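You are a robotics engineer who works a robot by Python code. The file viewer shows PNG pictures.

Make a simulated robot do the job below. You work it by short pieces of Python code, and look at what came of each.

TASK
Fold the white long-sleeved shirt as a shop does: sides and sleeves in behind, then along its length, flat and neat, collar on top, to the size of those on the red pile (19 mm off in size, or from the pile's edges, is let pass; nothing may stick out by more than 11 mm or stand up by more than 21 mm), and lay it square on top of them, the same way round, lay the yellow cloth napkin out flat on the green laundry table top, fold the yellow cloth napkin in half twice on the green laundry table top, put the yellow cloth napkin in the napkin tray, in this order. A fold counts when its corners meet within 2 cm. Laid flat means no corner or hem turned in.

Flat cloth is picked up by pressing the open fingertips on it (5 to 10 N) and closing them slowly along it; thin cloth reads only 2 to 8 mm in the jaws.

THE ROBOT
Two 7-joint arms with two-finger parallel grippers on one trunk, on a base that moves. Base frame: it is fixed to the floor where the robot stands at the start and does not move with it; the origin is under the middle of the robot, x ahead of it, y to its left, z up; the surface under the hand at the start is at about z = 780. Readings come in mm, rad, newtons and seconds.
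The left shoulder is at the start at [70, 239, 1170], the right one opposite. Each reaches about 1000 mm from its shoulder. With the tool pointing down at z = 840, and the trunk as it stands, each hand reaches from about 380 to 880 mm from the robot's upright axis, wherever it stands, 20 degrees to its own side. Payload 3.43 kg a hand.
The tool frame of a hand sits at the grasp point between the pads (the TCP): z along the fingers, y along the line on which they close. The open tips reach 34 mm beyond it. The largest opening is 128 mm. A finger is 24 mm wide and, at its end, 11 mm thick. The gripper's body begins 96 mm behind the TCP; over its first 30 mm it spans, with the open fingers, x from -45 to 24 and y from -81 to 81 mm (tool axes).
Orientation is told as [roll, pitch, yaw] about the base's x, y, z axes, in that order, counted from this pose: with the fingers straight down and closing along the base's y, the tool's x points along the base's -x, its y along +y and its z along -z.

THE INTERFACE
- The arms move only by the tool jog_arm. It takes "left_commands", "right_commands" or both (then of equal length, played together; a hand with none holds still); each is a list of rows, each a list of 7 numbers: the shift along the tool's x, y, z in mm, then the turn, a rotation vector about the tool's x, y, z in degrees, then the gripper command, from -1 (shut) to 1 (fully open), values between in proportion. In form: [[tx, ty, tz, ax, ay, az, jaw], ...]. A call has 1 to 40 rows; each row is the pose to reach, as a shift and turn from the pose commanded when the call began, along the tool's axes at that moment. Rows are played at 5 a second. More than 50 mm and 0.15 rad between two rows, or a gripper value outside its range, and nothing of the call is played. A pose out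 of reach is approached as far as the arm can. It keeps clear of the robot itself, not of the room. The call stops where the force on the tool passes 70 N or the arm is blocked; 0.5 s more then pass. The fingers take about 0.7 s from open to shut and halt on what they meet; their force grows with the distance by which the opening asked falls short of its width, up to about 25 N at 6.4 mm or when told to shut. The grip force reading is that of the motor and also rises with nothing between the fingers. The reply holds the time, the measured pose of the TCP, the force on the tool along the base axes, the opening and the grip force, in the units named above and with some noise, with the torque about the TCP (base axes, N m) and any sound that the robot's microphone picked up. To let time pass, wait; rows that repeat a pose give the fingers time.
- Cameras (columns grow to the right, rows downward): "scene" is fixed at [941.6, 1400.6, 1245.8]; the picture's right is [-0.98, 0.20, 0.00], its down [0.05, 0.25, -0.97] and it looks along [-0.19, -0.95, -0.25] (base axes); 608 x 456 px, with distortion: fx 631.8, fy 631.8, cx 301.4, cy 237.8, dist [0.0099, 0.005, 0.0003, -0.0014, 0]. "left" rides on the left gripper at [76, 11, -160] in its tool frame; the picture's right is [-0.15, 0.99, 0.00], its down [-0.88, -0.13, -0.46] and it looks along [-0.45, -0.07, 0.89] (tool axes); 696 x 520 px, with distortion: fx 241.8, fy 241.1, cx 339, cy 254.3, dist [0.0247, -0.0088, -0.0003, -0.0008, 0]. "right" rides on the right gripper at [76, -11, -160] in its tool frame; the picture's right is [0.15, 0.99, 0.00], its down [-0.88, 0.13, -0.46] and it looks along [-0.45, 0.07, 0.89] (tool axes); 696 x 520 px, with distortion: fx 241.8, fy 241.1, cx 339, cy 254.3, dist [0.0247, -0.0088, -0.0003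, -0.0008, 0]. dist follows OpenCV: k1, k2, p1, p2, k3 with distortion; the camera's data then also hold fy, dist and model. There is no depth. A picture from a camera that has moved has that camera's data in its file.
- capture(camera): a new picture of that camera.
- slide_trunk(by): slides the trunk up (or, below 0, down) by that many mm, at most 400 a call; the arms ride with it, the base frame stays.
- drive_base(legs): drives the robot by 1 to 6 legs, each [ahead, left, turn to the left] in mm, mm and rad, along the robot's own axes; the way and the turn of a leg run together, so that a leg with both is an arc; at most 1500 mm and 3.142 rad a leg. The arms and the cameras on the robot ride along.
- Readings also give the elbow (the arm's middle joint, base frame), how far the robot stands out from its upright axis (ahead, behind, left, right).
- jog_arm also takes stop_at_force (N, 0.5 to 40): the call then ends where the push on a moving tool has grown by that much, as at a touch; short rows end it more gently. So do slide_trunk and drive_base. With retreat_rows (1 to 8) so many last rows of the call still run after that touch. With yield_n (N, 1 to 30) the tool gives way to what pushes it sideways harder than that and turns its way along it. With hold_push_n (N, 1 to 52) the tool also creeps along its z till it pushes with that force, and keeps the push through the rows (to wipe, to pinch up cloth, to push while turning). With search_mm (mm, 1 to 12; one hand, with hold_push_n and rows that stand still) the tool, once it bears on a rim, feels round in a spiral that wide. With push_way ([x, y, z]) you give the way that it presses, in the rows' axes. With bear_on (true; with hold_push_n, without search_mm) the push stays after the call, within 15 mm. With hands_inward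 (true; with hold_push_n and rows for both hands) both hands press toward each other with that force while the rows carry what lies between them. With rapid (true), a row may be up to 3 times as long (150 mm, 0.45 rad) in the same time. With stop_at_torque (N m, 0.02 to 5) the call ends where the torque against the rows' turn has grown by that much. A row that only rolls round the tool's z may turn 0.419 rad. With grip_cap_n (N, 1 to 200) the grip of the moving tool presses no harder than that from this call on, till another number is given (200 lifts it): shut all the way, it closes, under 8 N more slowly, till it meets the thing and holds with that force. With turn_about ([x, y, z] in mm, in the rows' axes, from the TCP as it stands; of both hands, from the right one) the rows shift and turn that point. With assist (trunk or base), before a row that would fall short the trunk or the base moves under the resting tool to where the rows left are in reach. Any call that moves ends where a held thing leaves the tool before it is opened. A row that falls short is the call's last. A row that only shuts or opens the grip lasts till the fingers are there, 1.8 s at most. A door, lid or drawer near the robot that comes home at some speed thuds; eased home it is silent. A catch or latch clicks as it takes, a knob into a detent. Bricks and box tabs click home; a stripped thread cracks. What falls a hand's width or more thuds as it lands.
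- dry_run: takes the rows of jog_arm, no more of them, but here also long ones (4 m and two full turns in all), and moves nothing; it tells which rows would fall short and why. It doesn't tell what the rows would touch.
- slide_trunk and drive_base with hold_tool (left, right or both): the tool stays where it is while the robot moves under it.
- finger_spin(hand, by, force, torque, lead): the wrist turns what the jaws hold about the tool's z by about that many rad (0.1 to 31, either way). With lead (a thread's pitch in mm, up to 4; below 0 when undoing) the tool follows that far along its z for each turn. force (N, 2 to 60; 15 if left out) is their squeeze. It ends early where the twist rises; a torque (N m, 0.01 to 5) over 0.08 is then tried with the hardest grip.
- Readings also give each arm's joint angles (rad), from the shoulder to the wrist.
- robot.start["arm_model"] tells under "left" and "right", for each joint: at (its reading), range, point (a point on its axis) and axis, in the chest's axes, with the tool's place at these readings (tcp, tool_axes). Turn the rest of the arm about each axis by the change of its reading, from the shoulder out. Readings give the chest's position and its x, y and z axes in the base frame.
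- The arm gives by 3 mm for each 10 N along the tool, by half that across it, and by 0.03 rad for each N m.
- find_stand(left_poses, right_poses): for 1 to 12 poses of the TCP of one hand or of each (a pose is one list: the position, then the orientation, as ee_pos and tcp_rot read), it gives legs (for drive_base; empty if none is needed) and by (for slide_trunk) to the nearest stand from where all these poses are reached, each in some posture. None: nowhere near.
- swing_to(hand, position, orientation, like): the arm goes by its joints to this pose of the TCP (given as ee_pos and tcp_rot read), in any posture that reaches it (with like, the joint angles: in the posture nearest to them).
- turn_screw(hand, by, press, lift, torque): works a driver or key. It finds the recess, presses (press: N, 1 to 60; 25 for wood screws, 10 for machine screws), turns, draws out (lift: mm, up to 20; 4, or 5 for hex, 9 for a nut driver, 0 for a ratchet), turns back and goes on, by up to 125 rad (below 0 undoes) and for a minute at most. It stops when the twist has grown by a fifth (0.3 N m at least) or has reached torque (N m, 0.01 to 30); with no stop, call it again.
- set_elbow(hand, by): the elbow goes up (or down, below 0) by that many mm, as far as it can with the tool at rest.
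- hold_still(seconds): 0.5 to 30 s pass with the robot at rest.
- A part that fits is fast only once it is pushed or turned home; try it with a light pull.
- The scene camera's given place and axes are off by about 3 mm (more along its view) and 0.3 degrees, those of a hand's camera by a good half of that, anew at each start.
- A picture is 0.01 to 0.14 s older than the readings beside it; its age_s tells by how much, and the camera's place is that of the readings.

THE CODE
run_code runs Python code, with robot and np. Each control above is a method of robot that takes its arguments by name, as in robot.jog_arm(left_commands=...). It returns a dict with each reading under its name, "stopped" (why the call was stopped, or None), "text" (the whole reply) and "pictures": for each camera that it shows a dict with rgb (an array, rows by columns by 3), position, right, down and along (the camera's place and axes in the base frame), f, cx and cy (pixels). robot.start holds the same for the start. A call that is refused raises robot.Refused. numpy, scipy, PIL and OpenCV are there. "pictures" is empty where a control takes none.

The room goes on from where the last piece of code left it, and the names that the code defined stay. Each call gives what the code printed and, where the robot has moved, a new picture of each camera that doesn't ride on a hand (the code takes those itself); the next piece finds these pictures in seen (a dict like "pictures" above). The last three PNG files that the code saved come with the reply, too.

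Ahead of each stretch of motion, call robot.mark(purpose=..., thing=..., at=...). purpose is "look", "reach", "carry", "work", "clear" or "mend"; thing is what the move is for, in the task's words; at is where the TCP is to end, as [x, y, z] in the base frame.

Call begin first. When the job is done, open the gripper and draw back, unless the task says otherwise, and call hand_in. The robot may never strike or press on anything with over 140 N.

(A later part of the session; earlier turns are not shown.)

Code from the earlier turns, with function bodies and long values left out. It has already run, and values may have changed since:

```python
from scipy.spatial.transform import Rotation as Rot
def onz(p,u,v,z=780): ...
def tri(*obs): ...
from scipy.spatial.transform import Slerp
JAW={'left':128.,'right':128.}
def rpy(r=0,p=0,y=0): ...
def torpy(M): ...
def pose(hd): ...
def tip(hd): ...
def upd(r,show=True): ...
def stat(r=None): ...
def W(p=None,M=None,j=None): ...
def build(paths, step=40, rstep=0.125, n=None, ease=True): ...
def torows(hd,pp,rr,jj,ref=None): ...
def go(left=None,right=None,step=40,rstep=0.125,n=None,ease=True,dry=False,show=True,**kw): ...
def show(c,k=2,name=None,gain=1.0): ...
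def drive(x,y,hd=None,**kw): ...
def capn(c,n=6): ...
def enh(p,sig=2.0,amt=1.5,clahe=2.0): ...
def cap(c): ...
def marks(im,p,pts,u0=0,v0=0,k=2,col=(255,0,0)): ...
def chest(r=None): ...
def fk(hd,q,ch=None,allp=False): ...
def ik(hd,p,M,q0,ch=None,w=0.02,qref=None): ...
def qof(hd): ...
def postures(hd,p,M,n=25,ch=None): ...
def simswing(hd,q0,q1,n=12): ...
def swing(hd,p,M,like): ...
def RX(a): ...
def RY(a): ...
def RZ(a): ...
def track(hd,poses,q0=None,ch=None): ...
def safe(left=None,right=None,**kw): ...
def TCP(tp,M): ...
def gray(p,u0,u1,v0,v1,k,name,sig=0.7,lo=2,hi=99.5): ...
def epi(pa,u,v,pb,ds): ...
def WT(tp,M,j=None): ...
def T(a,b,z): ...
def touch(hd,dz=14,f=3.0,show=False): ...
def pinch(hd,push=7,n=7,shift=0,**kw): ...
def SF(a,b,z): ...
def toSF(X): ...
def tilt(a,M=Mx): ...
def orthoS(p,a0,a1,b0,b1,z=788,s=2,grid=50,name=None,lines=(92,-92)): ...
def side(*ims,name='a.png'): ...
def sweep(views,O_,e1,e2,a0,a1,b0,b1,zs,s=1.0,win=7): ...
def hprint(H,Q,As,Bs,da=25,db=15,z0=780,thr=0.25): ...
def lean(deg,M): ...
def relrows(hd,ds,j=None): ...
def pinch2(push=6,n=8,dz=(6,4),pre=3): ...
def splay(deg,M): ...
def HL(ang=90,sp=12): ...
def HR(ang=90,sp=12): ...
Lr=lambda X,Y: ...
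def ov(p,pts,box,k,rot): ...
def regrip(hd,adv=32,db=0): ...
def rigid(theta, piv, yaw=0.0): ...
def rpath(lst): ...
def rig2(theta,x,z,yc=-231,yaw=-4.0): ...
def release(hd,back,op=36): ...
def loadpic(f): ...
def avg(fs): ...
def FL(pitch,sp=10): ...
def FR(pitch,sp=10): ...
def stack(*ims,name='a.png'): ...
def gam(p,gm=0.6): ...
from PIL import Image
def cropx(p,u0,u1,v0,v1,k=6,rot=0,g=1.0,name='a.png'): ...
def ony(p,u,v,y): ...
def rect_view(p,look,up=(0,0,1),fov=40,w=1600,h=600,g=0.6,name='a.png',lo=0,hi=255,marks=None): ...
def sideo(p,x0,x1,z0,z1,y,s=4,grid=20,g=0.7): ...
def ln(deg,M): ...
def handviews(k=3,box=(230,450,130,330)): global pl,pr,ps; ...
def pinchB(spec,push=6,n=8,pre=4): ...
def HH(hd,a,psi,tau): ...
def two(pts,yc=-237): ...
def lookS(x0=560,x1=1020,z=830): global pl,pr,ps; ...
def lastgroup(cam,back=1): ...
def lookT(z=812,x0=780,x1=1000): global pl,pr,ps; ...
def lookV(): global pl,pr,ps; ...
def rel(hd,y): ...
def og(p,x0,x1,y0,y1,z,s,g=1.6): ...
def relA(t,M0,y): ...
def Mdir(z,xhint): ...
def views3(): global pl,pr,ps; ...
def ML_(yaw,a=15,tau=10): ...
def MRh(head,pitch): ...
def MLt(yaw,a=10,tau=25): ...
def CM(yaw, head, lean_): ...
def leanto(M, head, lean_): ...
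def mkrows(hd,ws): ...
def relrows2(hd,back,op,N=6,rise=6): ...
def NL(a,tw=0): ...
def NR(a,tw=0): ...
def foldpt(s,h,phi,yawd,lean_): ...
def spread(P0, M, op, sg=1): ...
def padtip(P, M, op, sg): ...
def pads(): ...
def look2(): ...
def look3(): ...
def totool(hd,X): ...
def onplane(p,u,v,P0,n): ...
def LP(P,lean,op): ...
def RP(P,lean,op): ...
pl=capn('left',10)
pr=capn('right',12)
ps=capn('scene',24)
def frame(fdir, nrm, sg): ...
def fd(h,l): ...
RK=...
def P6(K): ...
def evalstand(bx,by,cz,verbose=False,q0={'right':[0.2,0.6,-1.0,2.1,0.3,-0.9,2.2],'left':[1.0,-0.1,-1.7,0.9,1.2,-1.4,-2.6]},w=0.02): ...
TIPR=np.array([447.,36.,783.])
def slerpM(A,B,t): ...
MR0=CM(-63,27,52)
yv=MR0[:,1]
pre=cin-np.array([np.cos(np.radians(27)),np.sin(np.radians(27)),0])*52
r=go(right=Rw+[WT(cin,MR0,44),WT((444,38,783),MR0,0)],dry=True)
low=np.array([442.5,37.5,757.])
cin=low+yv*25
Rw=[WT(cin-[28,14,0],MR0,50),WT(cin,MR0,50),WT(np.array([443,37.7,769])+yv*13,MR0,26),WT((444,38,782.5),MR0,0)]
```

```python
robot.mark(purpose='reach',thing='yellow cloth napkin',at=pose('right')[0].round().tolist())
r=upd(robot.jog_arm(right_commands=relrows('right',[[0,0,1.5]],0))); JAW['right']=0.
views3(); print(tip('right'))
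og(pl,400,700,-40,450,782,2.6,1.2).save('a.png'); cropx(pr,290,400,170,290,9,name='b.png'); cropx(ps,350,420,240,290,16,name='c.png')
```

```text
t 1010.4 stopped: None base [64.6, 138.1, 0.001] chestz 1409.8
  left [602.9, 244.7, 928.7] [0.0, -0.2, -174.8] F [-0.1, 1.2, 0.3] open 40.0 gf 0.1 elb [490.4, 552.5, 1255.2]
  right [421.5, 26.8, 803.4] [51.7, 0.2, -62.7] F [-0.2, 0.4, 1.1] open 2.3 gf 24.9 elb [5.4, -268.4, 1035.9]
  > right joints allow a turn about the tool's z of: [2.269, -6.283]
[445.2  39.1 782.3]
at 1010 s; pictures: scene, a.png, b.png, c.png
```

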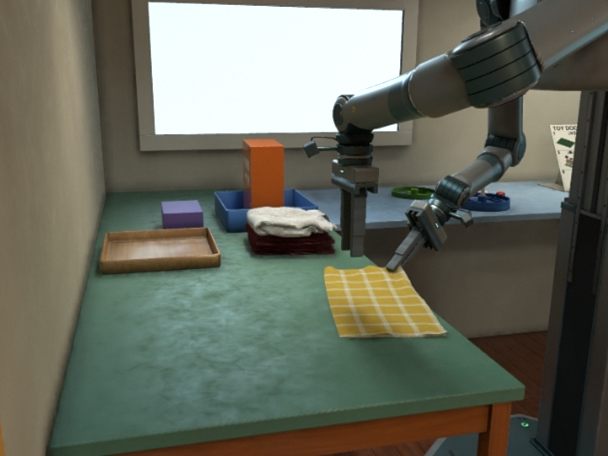

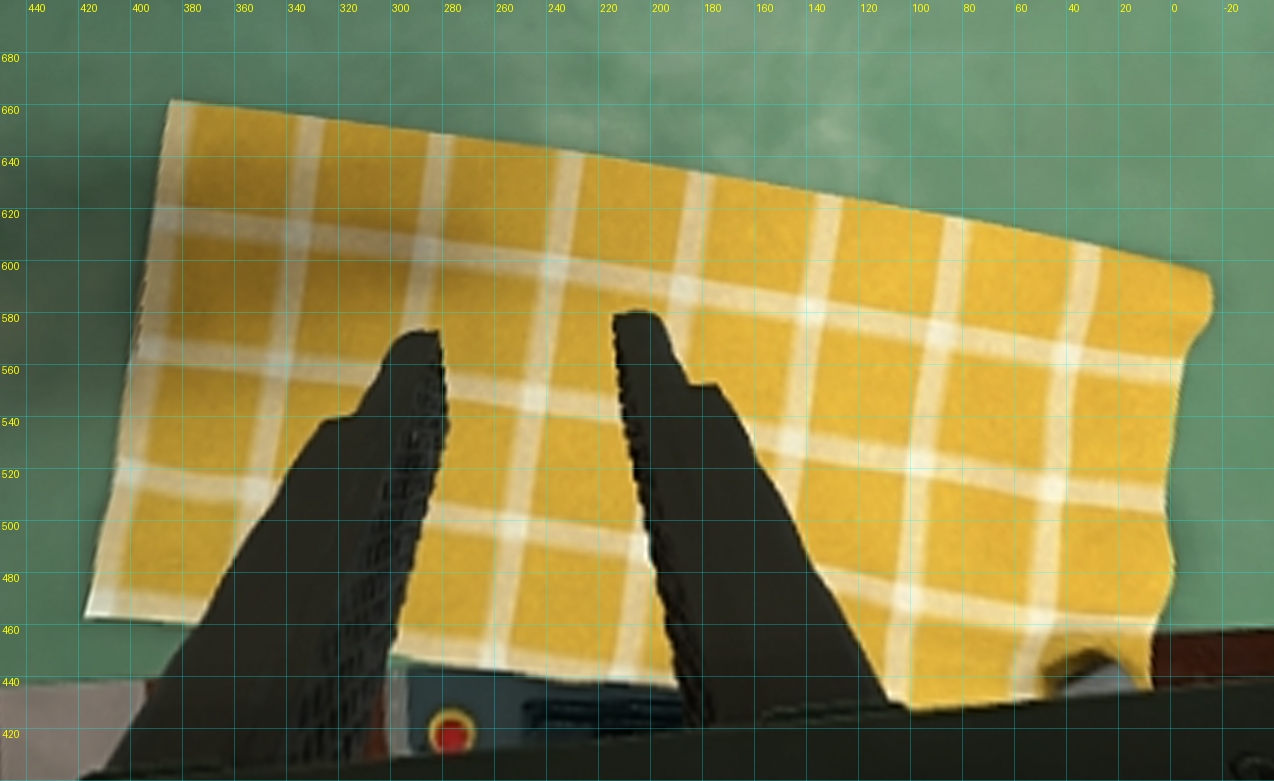

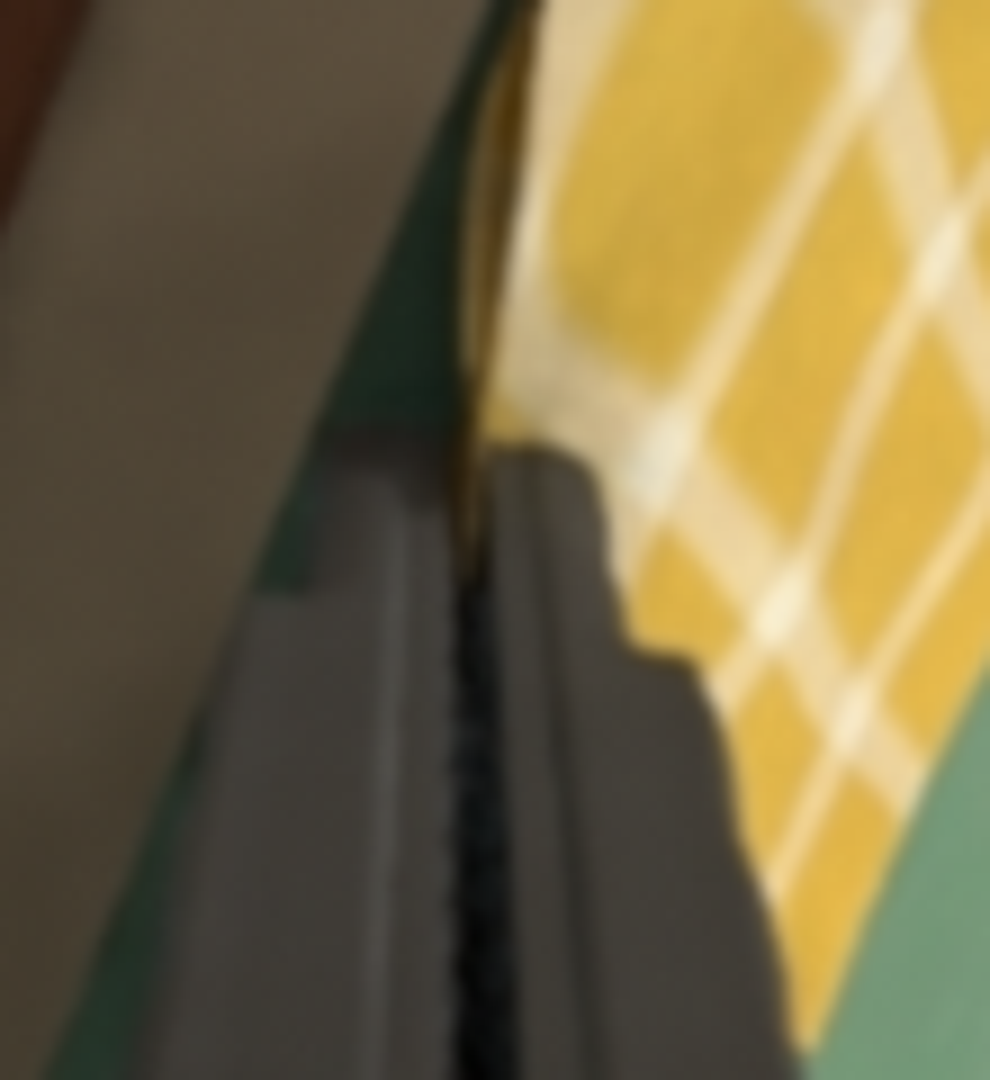

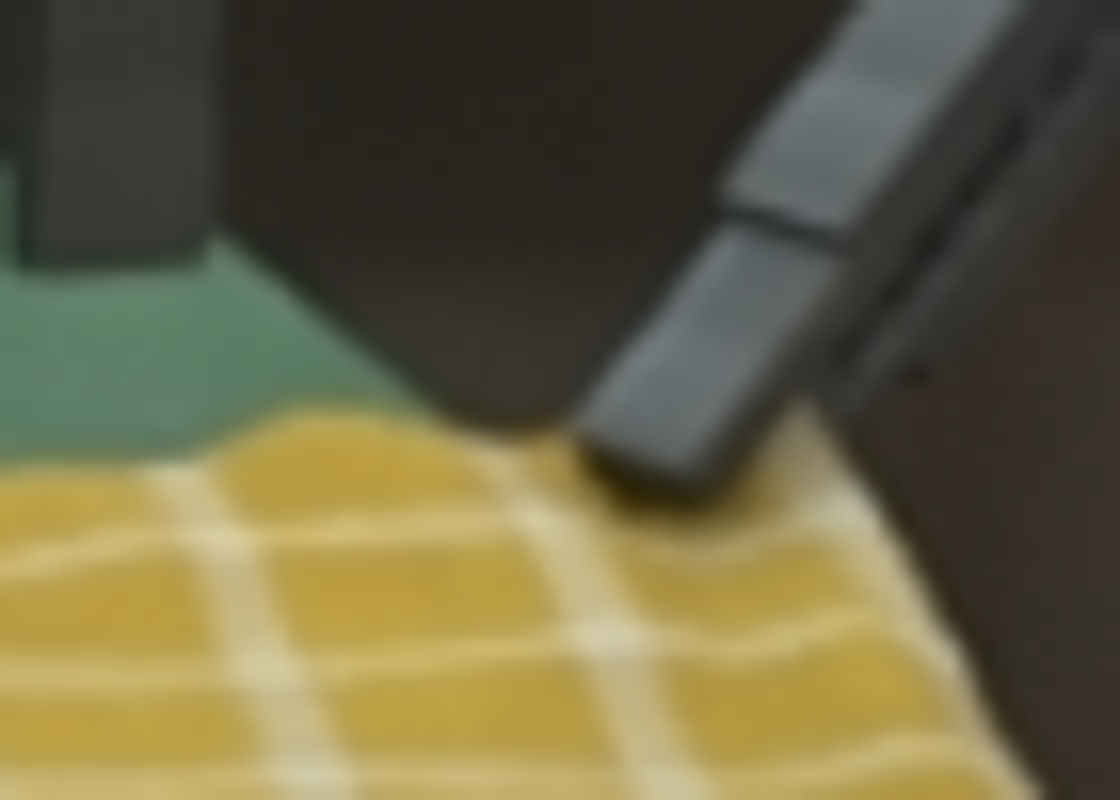

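```python
Rw=[WT((444,38,796),MR0,0),WT((462,18,800),CM(-60,30,52),0),WT((486,-2,800),CM(-56,34,52),0),WT((506,-12,800),CM(-53,37,52),0)]
robot.mark(purpose='work',thing='yellow cloth napkin',at=Rw[-1][0].round().tolist())
safe(right=Rw,step=14)
views3(); print(tip('right'))
og(pl,400,700,-90,450,782,2.4,1.2).save('a.png'); Image.fromarray(pr['rgb']).resize((1392,1040),Image.BICUBIC).save('b.png'); cropx(ps,280,470,230,350,6,name='c.png')
```

```text
dry 9 every row is in reach
t 1012.8 stopped: None base [64.6, 138.1, 0.001] chestz 1409.0
  left [602.9, 244.2, 928.7] [-0.1, -0.2, -174.8] F [0.6, 0.0, -0.5] open 40.0 gf 0.1 elb [493.8, 552.0, 1254.9]
  right [485.1, -28.6, 820.9] [52.0, -0.1, -52.8] F [-0.5, -0.7, 0.1] open 2.3 gf 24.6 elb [105.0, -369.7, 1074.4]
  > right joints allow a turn about the tool's z of: [2.443, -6.283]
[506.5 -12.4 800. ]
at 1013 s; pictures: scene, a.png, b.png, c.png
```

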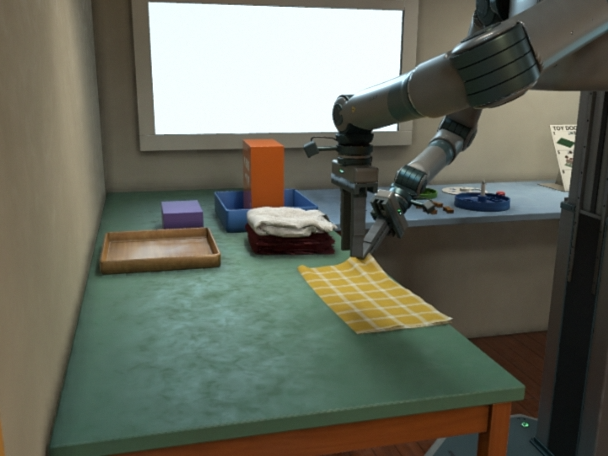

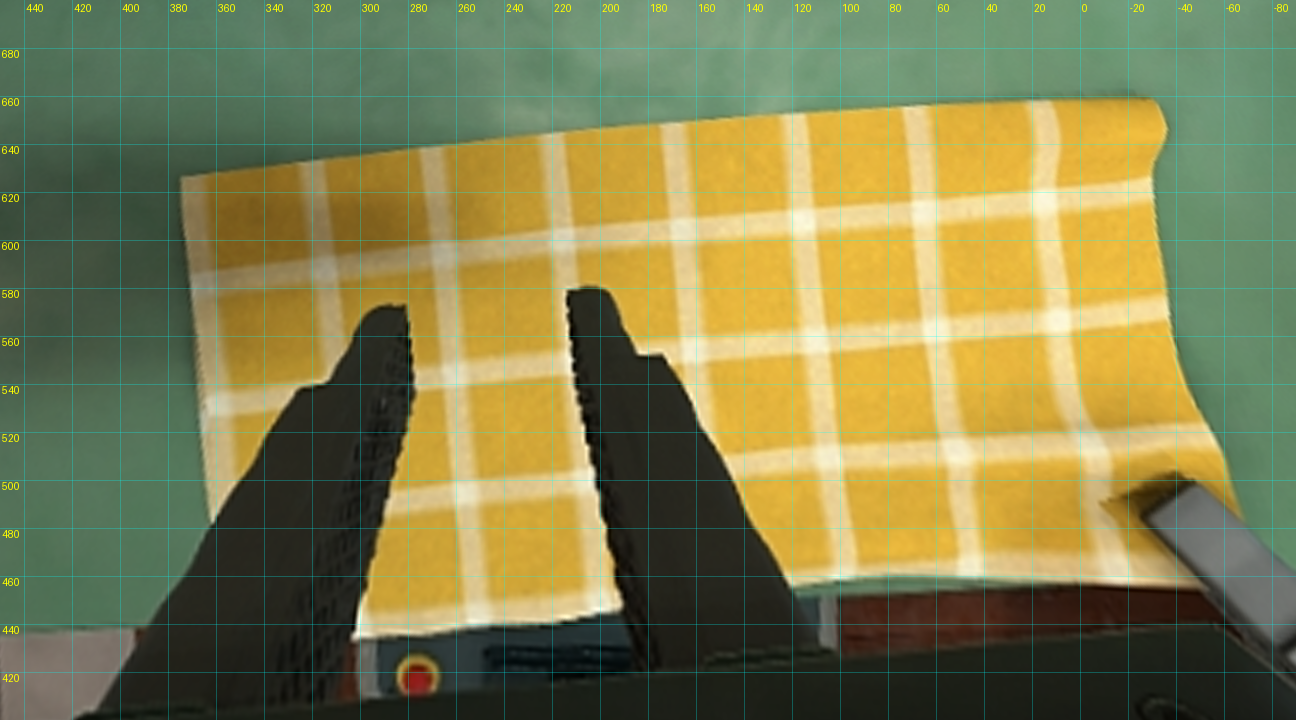

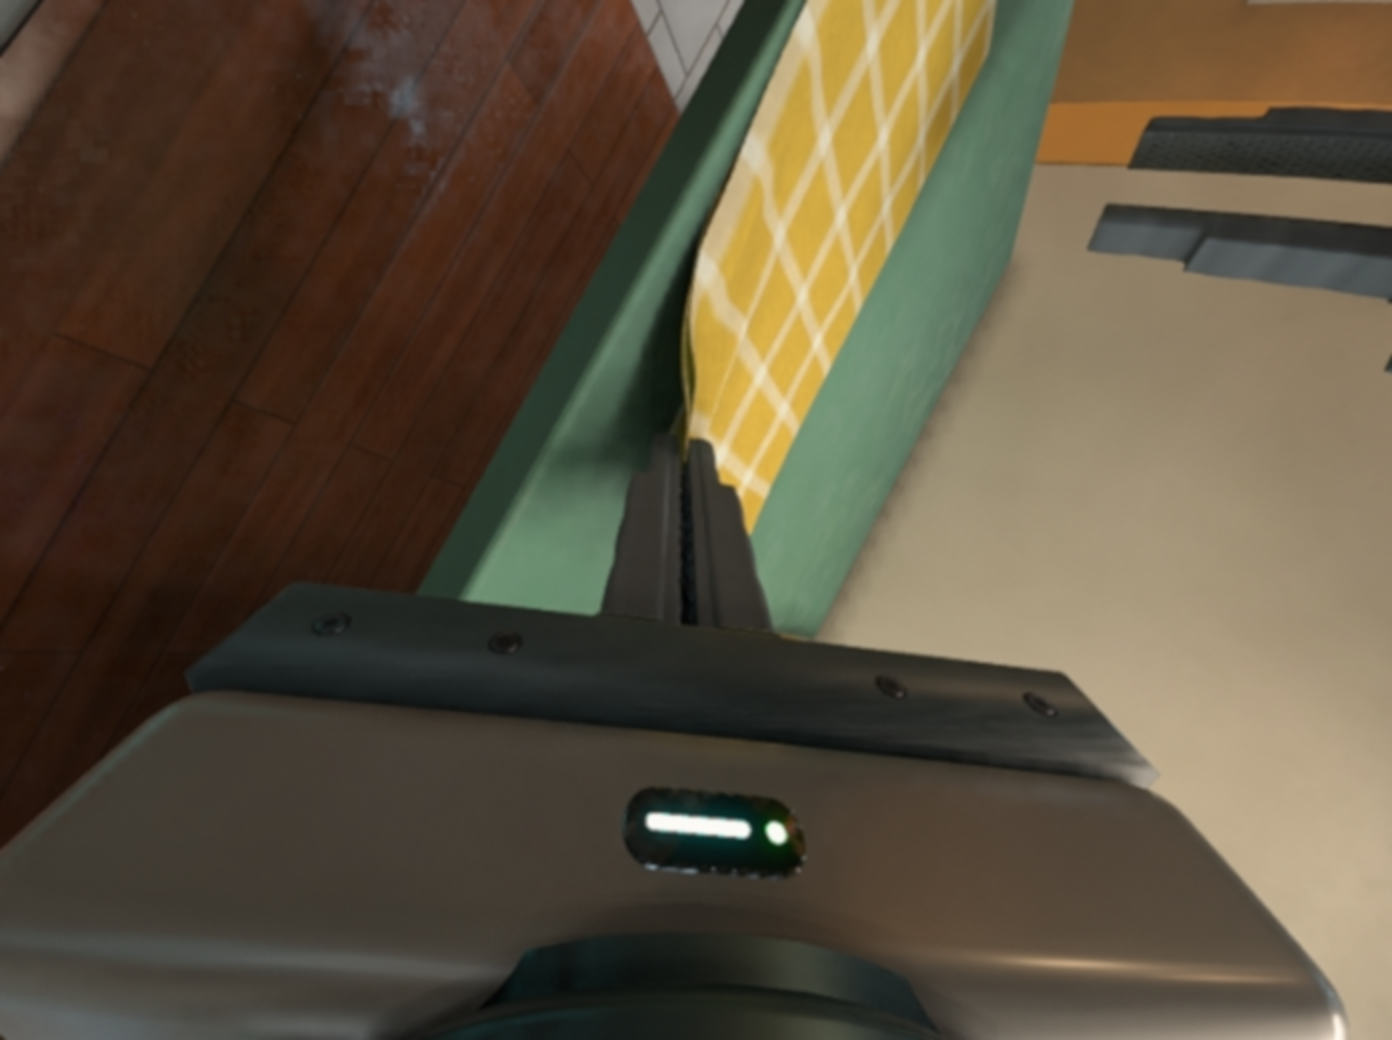

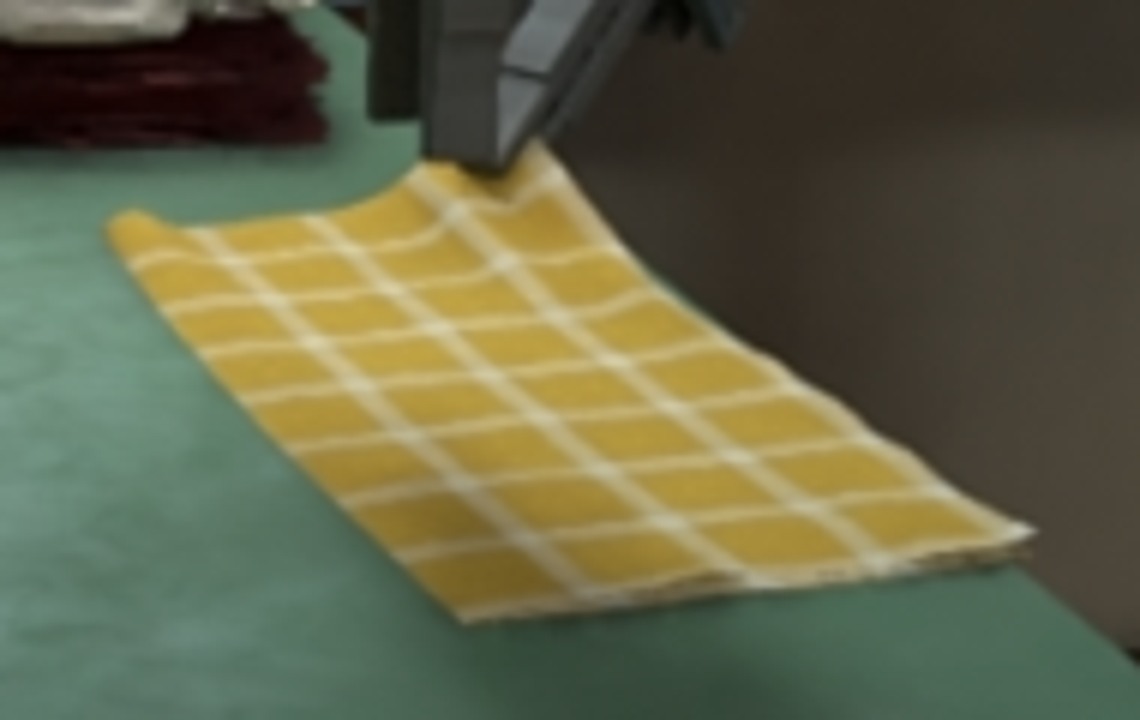

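```python
ML=rpy(0,0,-175)
Lw=[WT((570,280,835),ML,40),WT((556,290,800),ML,40),WT((556,290,786),ML,40)]
robot.mark(purpose='reach',thing='yellow cloth napkin',at=Lw[-1][0].round().tolist())
safe(left=Lw)
p0=pose('left')[0]
rows=relrows('left',[[0,0,-2],[0,0,-3]]+[[29*f,-5*f,-3] for f in (0.12,0.35,0.65,0.88,1.0)])
robot.mark(purpose='work',thing='yellow cloth napkin',at=(p0+[29,-5,-4]).round().tolist())
r=upd(robot.jog_arm(left_commands=rows,hold_push_n=3))
views3(); print(tip('left'))
og(pl,420,700,100,450,782,3,1.2).save('a.png'); cropx(ps,280,470,230,350,6,name='c.png')
```

```text
dry 5 every row is in reach
t 1014.2 stopped: None base [64.6, 138.1, 0.001] chestz 1409.1
  left [556.7, 287.8, 817.2] [-0.1, -0.2, -174.8] F [0.2, -0.3, 0.2] open 40.0 gf 0.0 elb [447.3, 579.6, 1196.7]
  right [485.1, -28.3, 820.8] [52.0, -0.1, -52.8] F [0.2, 0.5, -0.5] open 2.3 gf 24.6 elb [106.9, -365.1, 1071.5]
  > left joints allow a turn about the tool's z of: [1.571, -5.934]
t 1016.1 stopped: None base [64.6, 138.1, 0.001] chestz 1409.0
  left [583.5, 283.2, 815.9] [0.0, -0.2, -174.8] F [-0.9, 0.2, 1.4] open 40.0 gf 0.1 elb [454.4, 561.1, 1199.4]
  right [485.0, -28.3, 820.9] [52.0, -0.1, -52.8] F [-0.6, -0.5, -0.2] open 2.3 gf 24.6 elb [106.9, -365.1, 1071.5]
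  > left joints allow a turn about the tool's z of: [1.396, -5.934]
[583.4 283.2 781.9]
at 1016 s; pictures: scene, b.png, a.png, c.png
```

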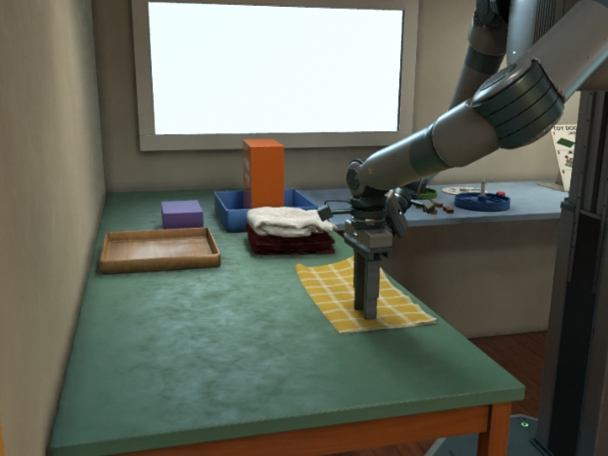

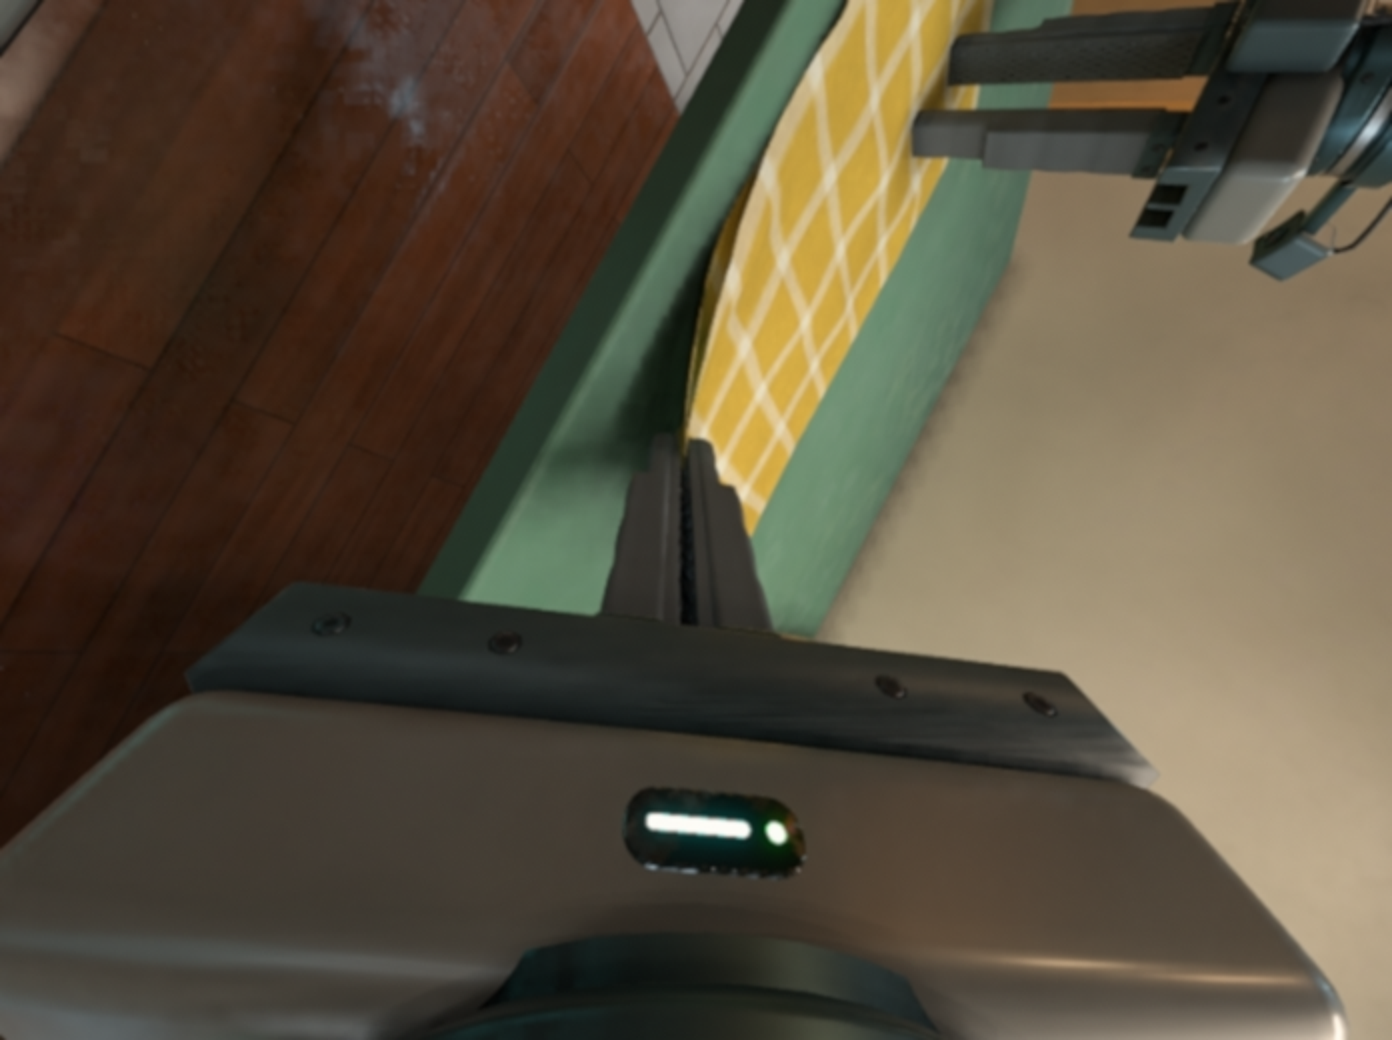

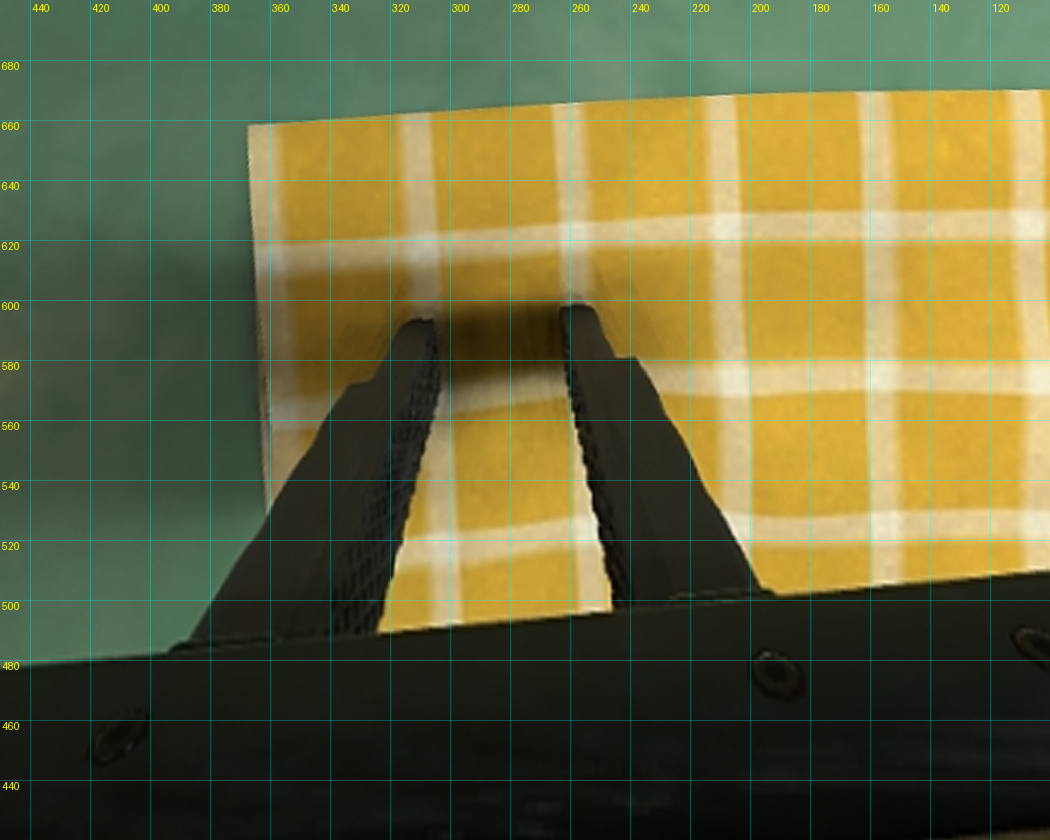

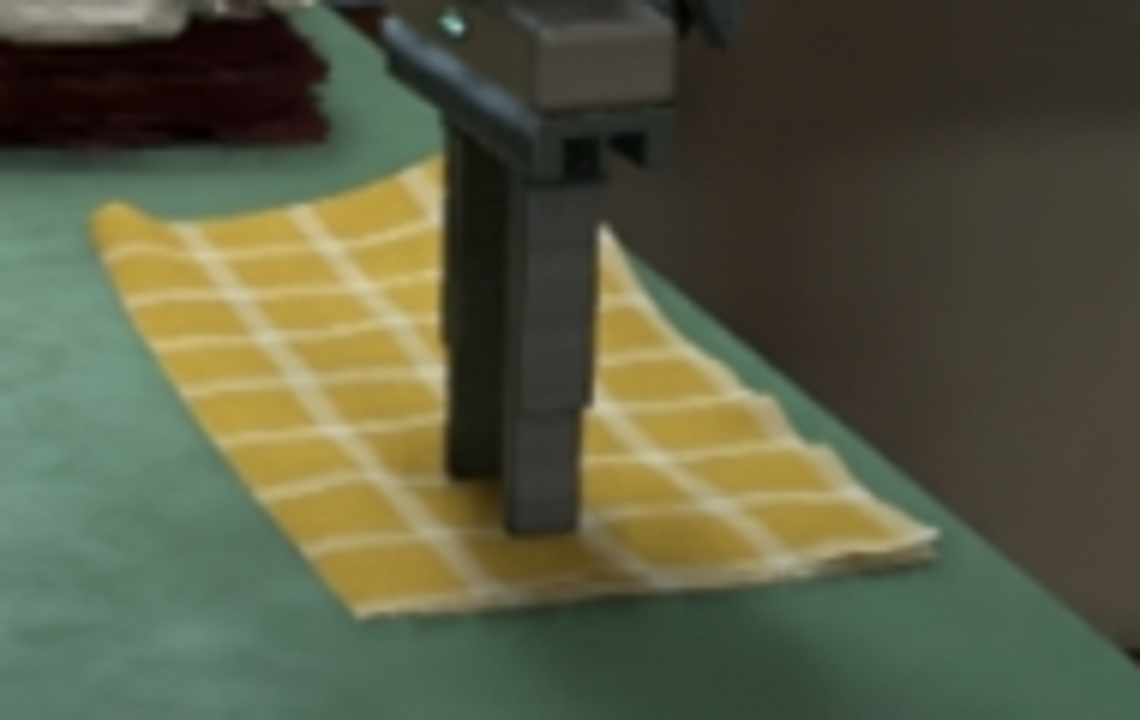

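```python
MR1=frame(fd(25,44),[0.25,0.9,0.35],1); MRn=pose('right')[1]
Rw=[WT((512,-8,830),slerpM(MRn,MR1,0.33),0),WT((527,4,862),slerpM(MRn,MR1,0.66),0),WT((548,22,884),MR1,0)]
ML1=rpy(0,0,152)
Lw=[WT((585,280,830),rpy(0,0,-178),40),WT((650,130,900),rpy(0,0,168),40),WT((640,-15,850),ML1,40),WT((637,-18,790),ML1,40)]
r=go(left=Lw,right=Rw+[Rw[-1]],dry=True)
robot.mark(purpose='work',thing='yellow cloth napkin',at=Rw[-1][0].round().tolist())
safe(right=Rw,step=20)
views3(); print(tip('right'))
cropx(ps,280,420,200,310,8,name='c.png')
```

```text
dry 14 every row is in reach
dry 7 every row is in reach
t 1017.9 stopped: None base [64.6, 138.1, 0.001] chestz 1408.9
  left [583.7, 283.3, 815.9] [0.0, -0.2, -174.8] F [-0.5, -0.1, 2.0] open 40.0 gf 0.1 elb [454.4, 561.1, 1199.4]
  right [527.0, 11.1, 909.7] [33.7, -30.2, -28.5] F [0.7, 0.4, -0.5] open 2.3 gf 25.2 elb [215.4, -353.6, 1073.4]
  > right joints allow a turn about the tool's z of: [2.618, -5.76]
[548.5  20.9 885.3]
at 1018 s; pictures: scene, a.png, b.png, c.png
```

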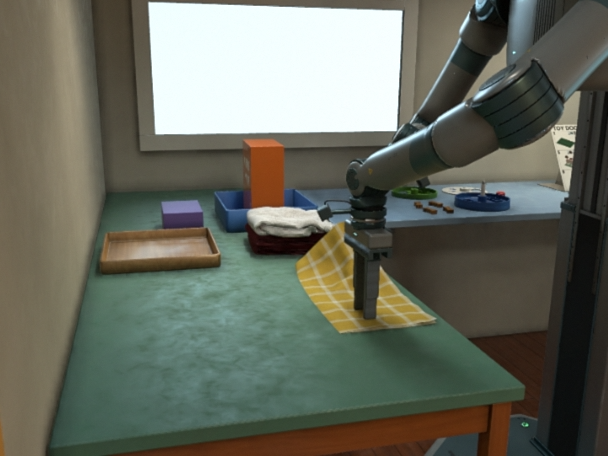

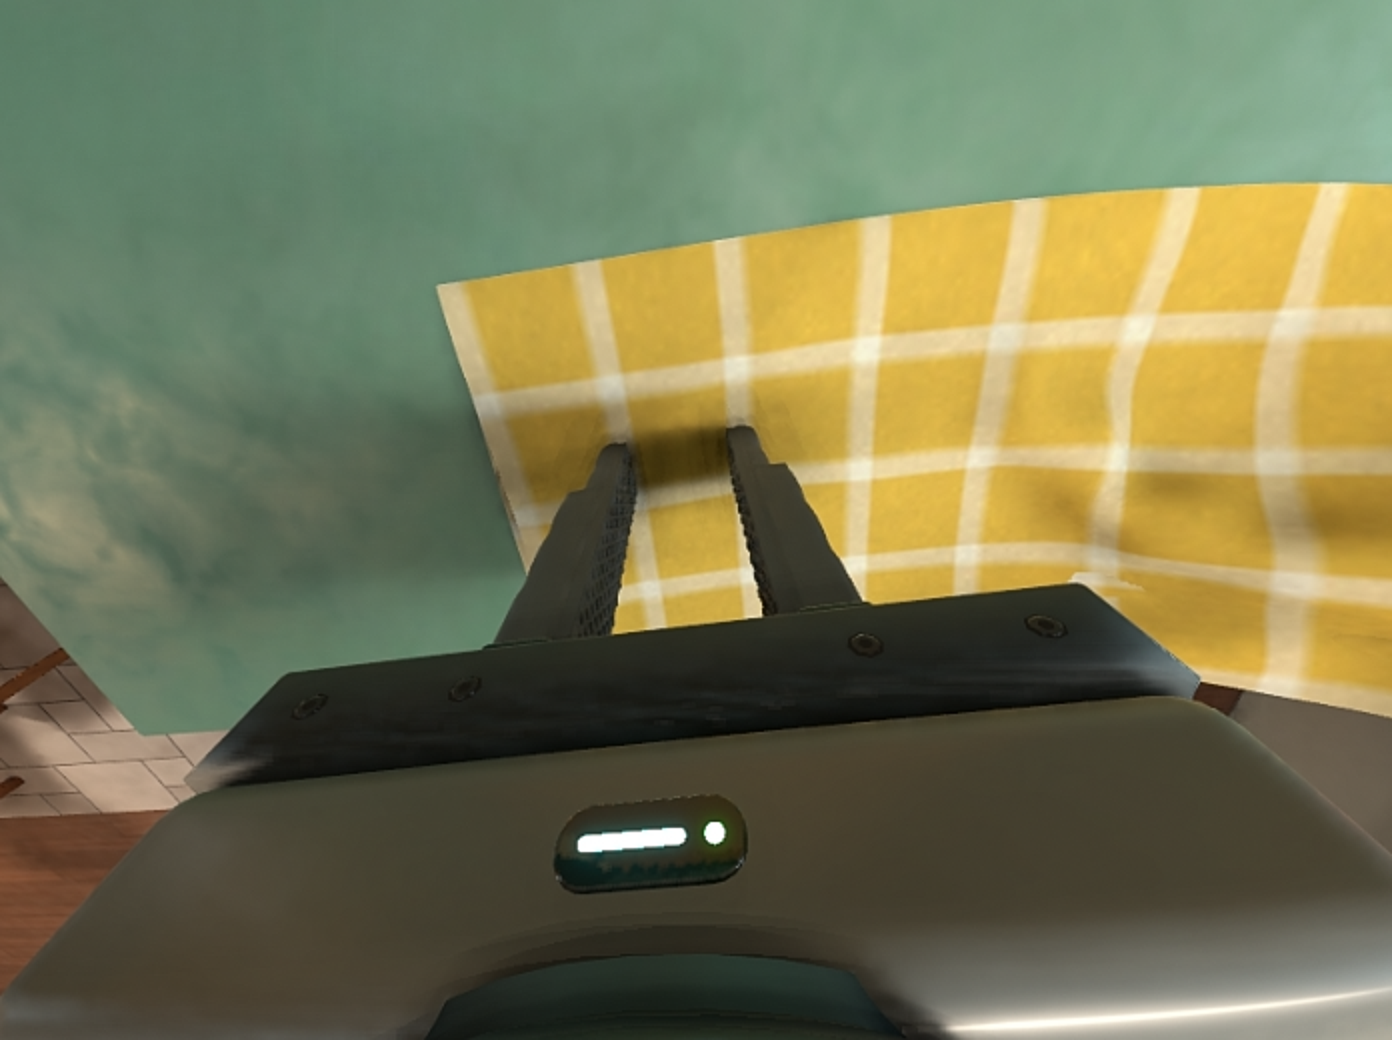

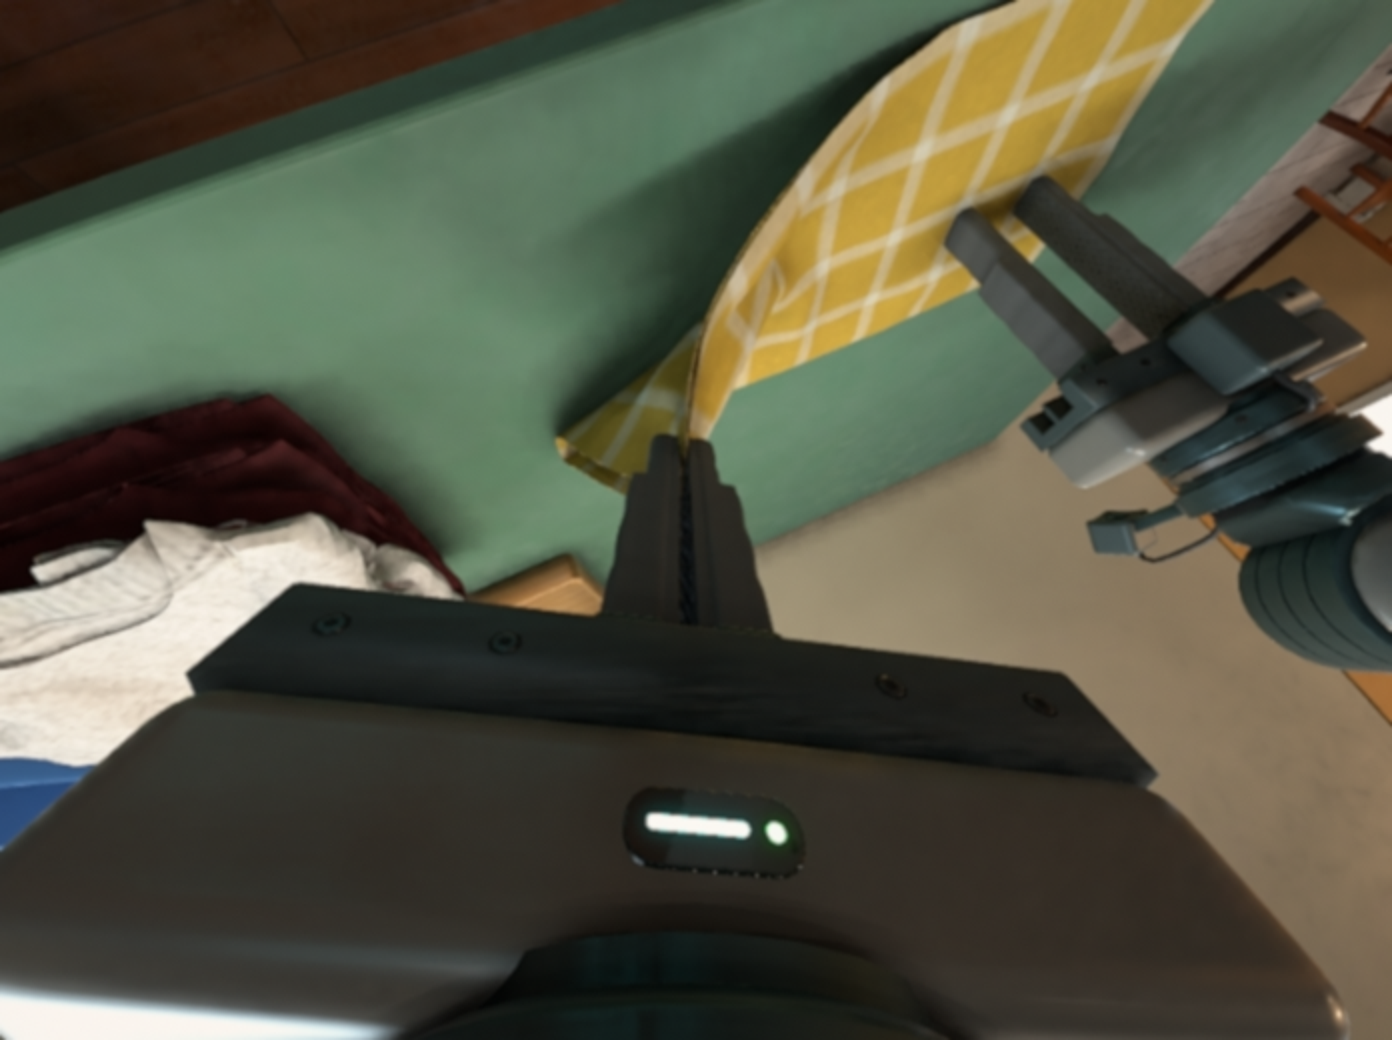

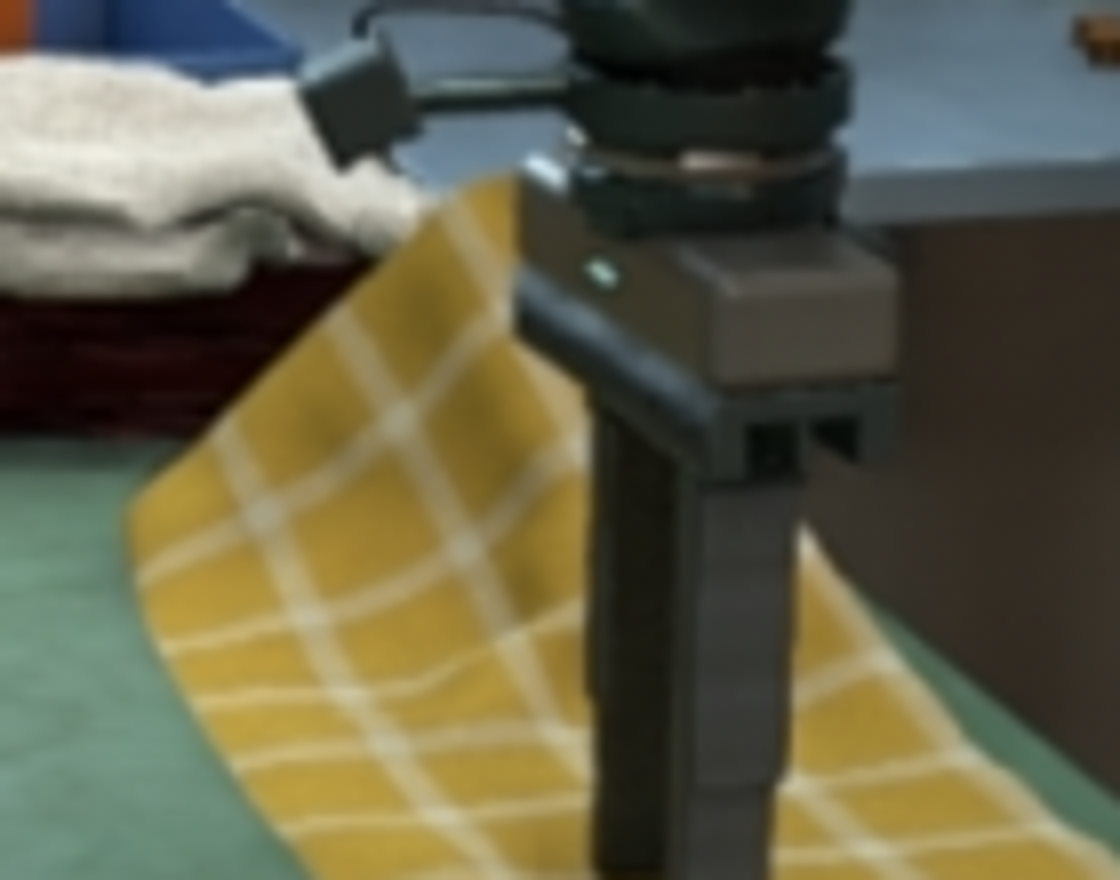

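```python
print('F',tri((pr,278.5,221),(ps,296.3,263.7)))
ps1=ps; pr1=pr
ML1=rpy(0,0,158)
Lw=[WT((586,280,815),rpy(0,0,-176),40),WT((640,170,880),rpy(0,0,174),40),WT((668,40,890),rpy(0,0,163),42),WT((660,-18,862),ML1,44)]
robot.mark(purpose='reach',thing='yellow cloth napkin',at=Lw[-1][0].round().tolist())
safe(left=Lw)
views3(); print(tip('left'))
cropx(ps,270,410,200,310,8,name='c.png')
```

```text
F (array([652. , -31.4, 791.1]), [array([0.4, 7.6]), array([2.5, 3.5])])
dry 11 every row is in reach
t 1021.7 stopped: None base [64.6, 138.1, 0.001] chestz 1409.9
  left [660.4, -17.4, 893.9] [-0.3, 0.1, 157.8] F [-0.5, 0.4, -0.7] open 43.5 gf 0.0 elb [503.3, 269.8, 1231.4]
  right [527.5, 10.9, 909.6] [33.7, -30.1, -28.6] F [0.5, 0.0, -0.2] open 2.3 gf 25.0 elb [215.4, -353.6, 1073.4]
  > left joints allow a turn about the tool's z of: [0.698, -5.585]
[660.5 -17.2 859.9]
at 1022 s; pictures: scene, a.png, b.png, c.png
```

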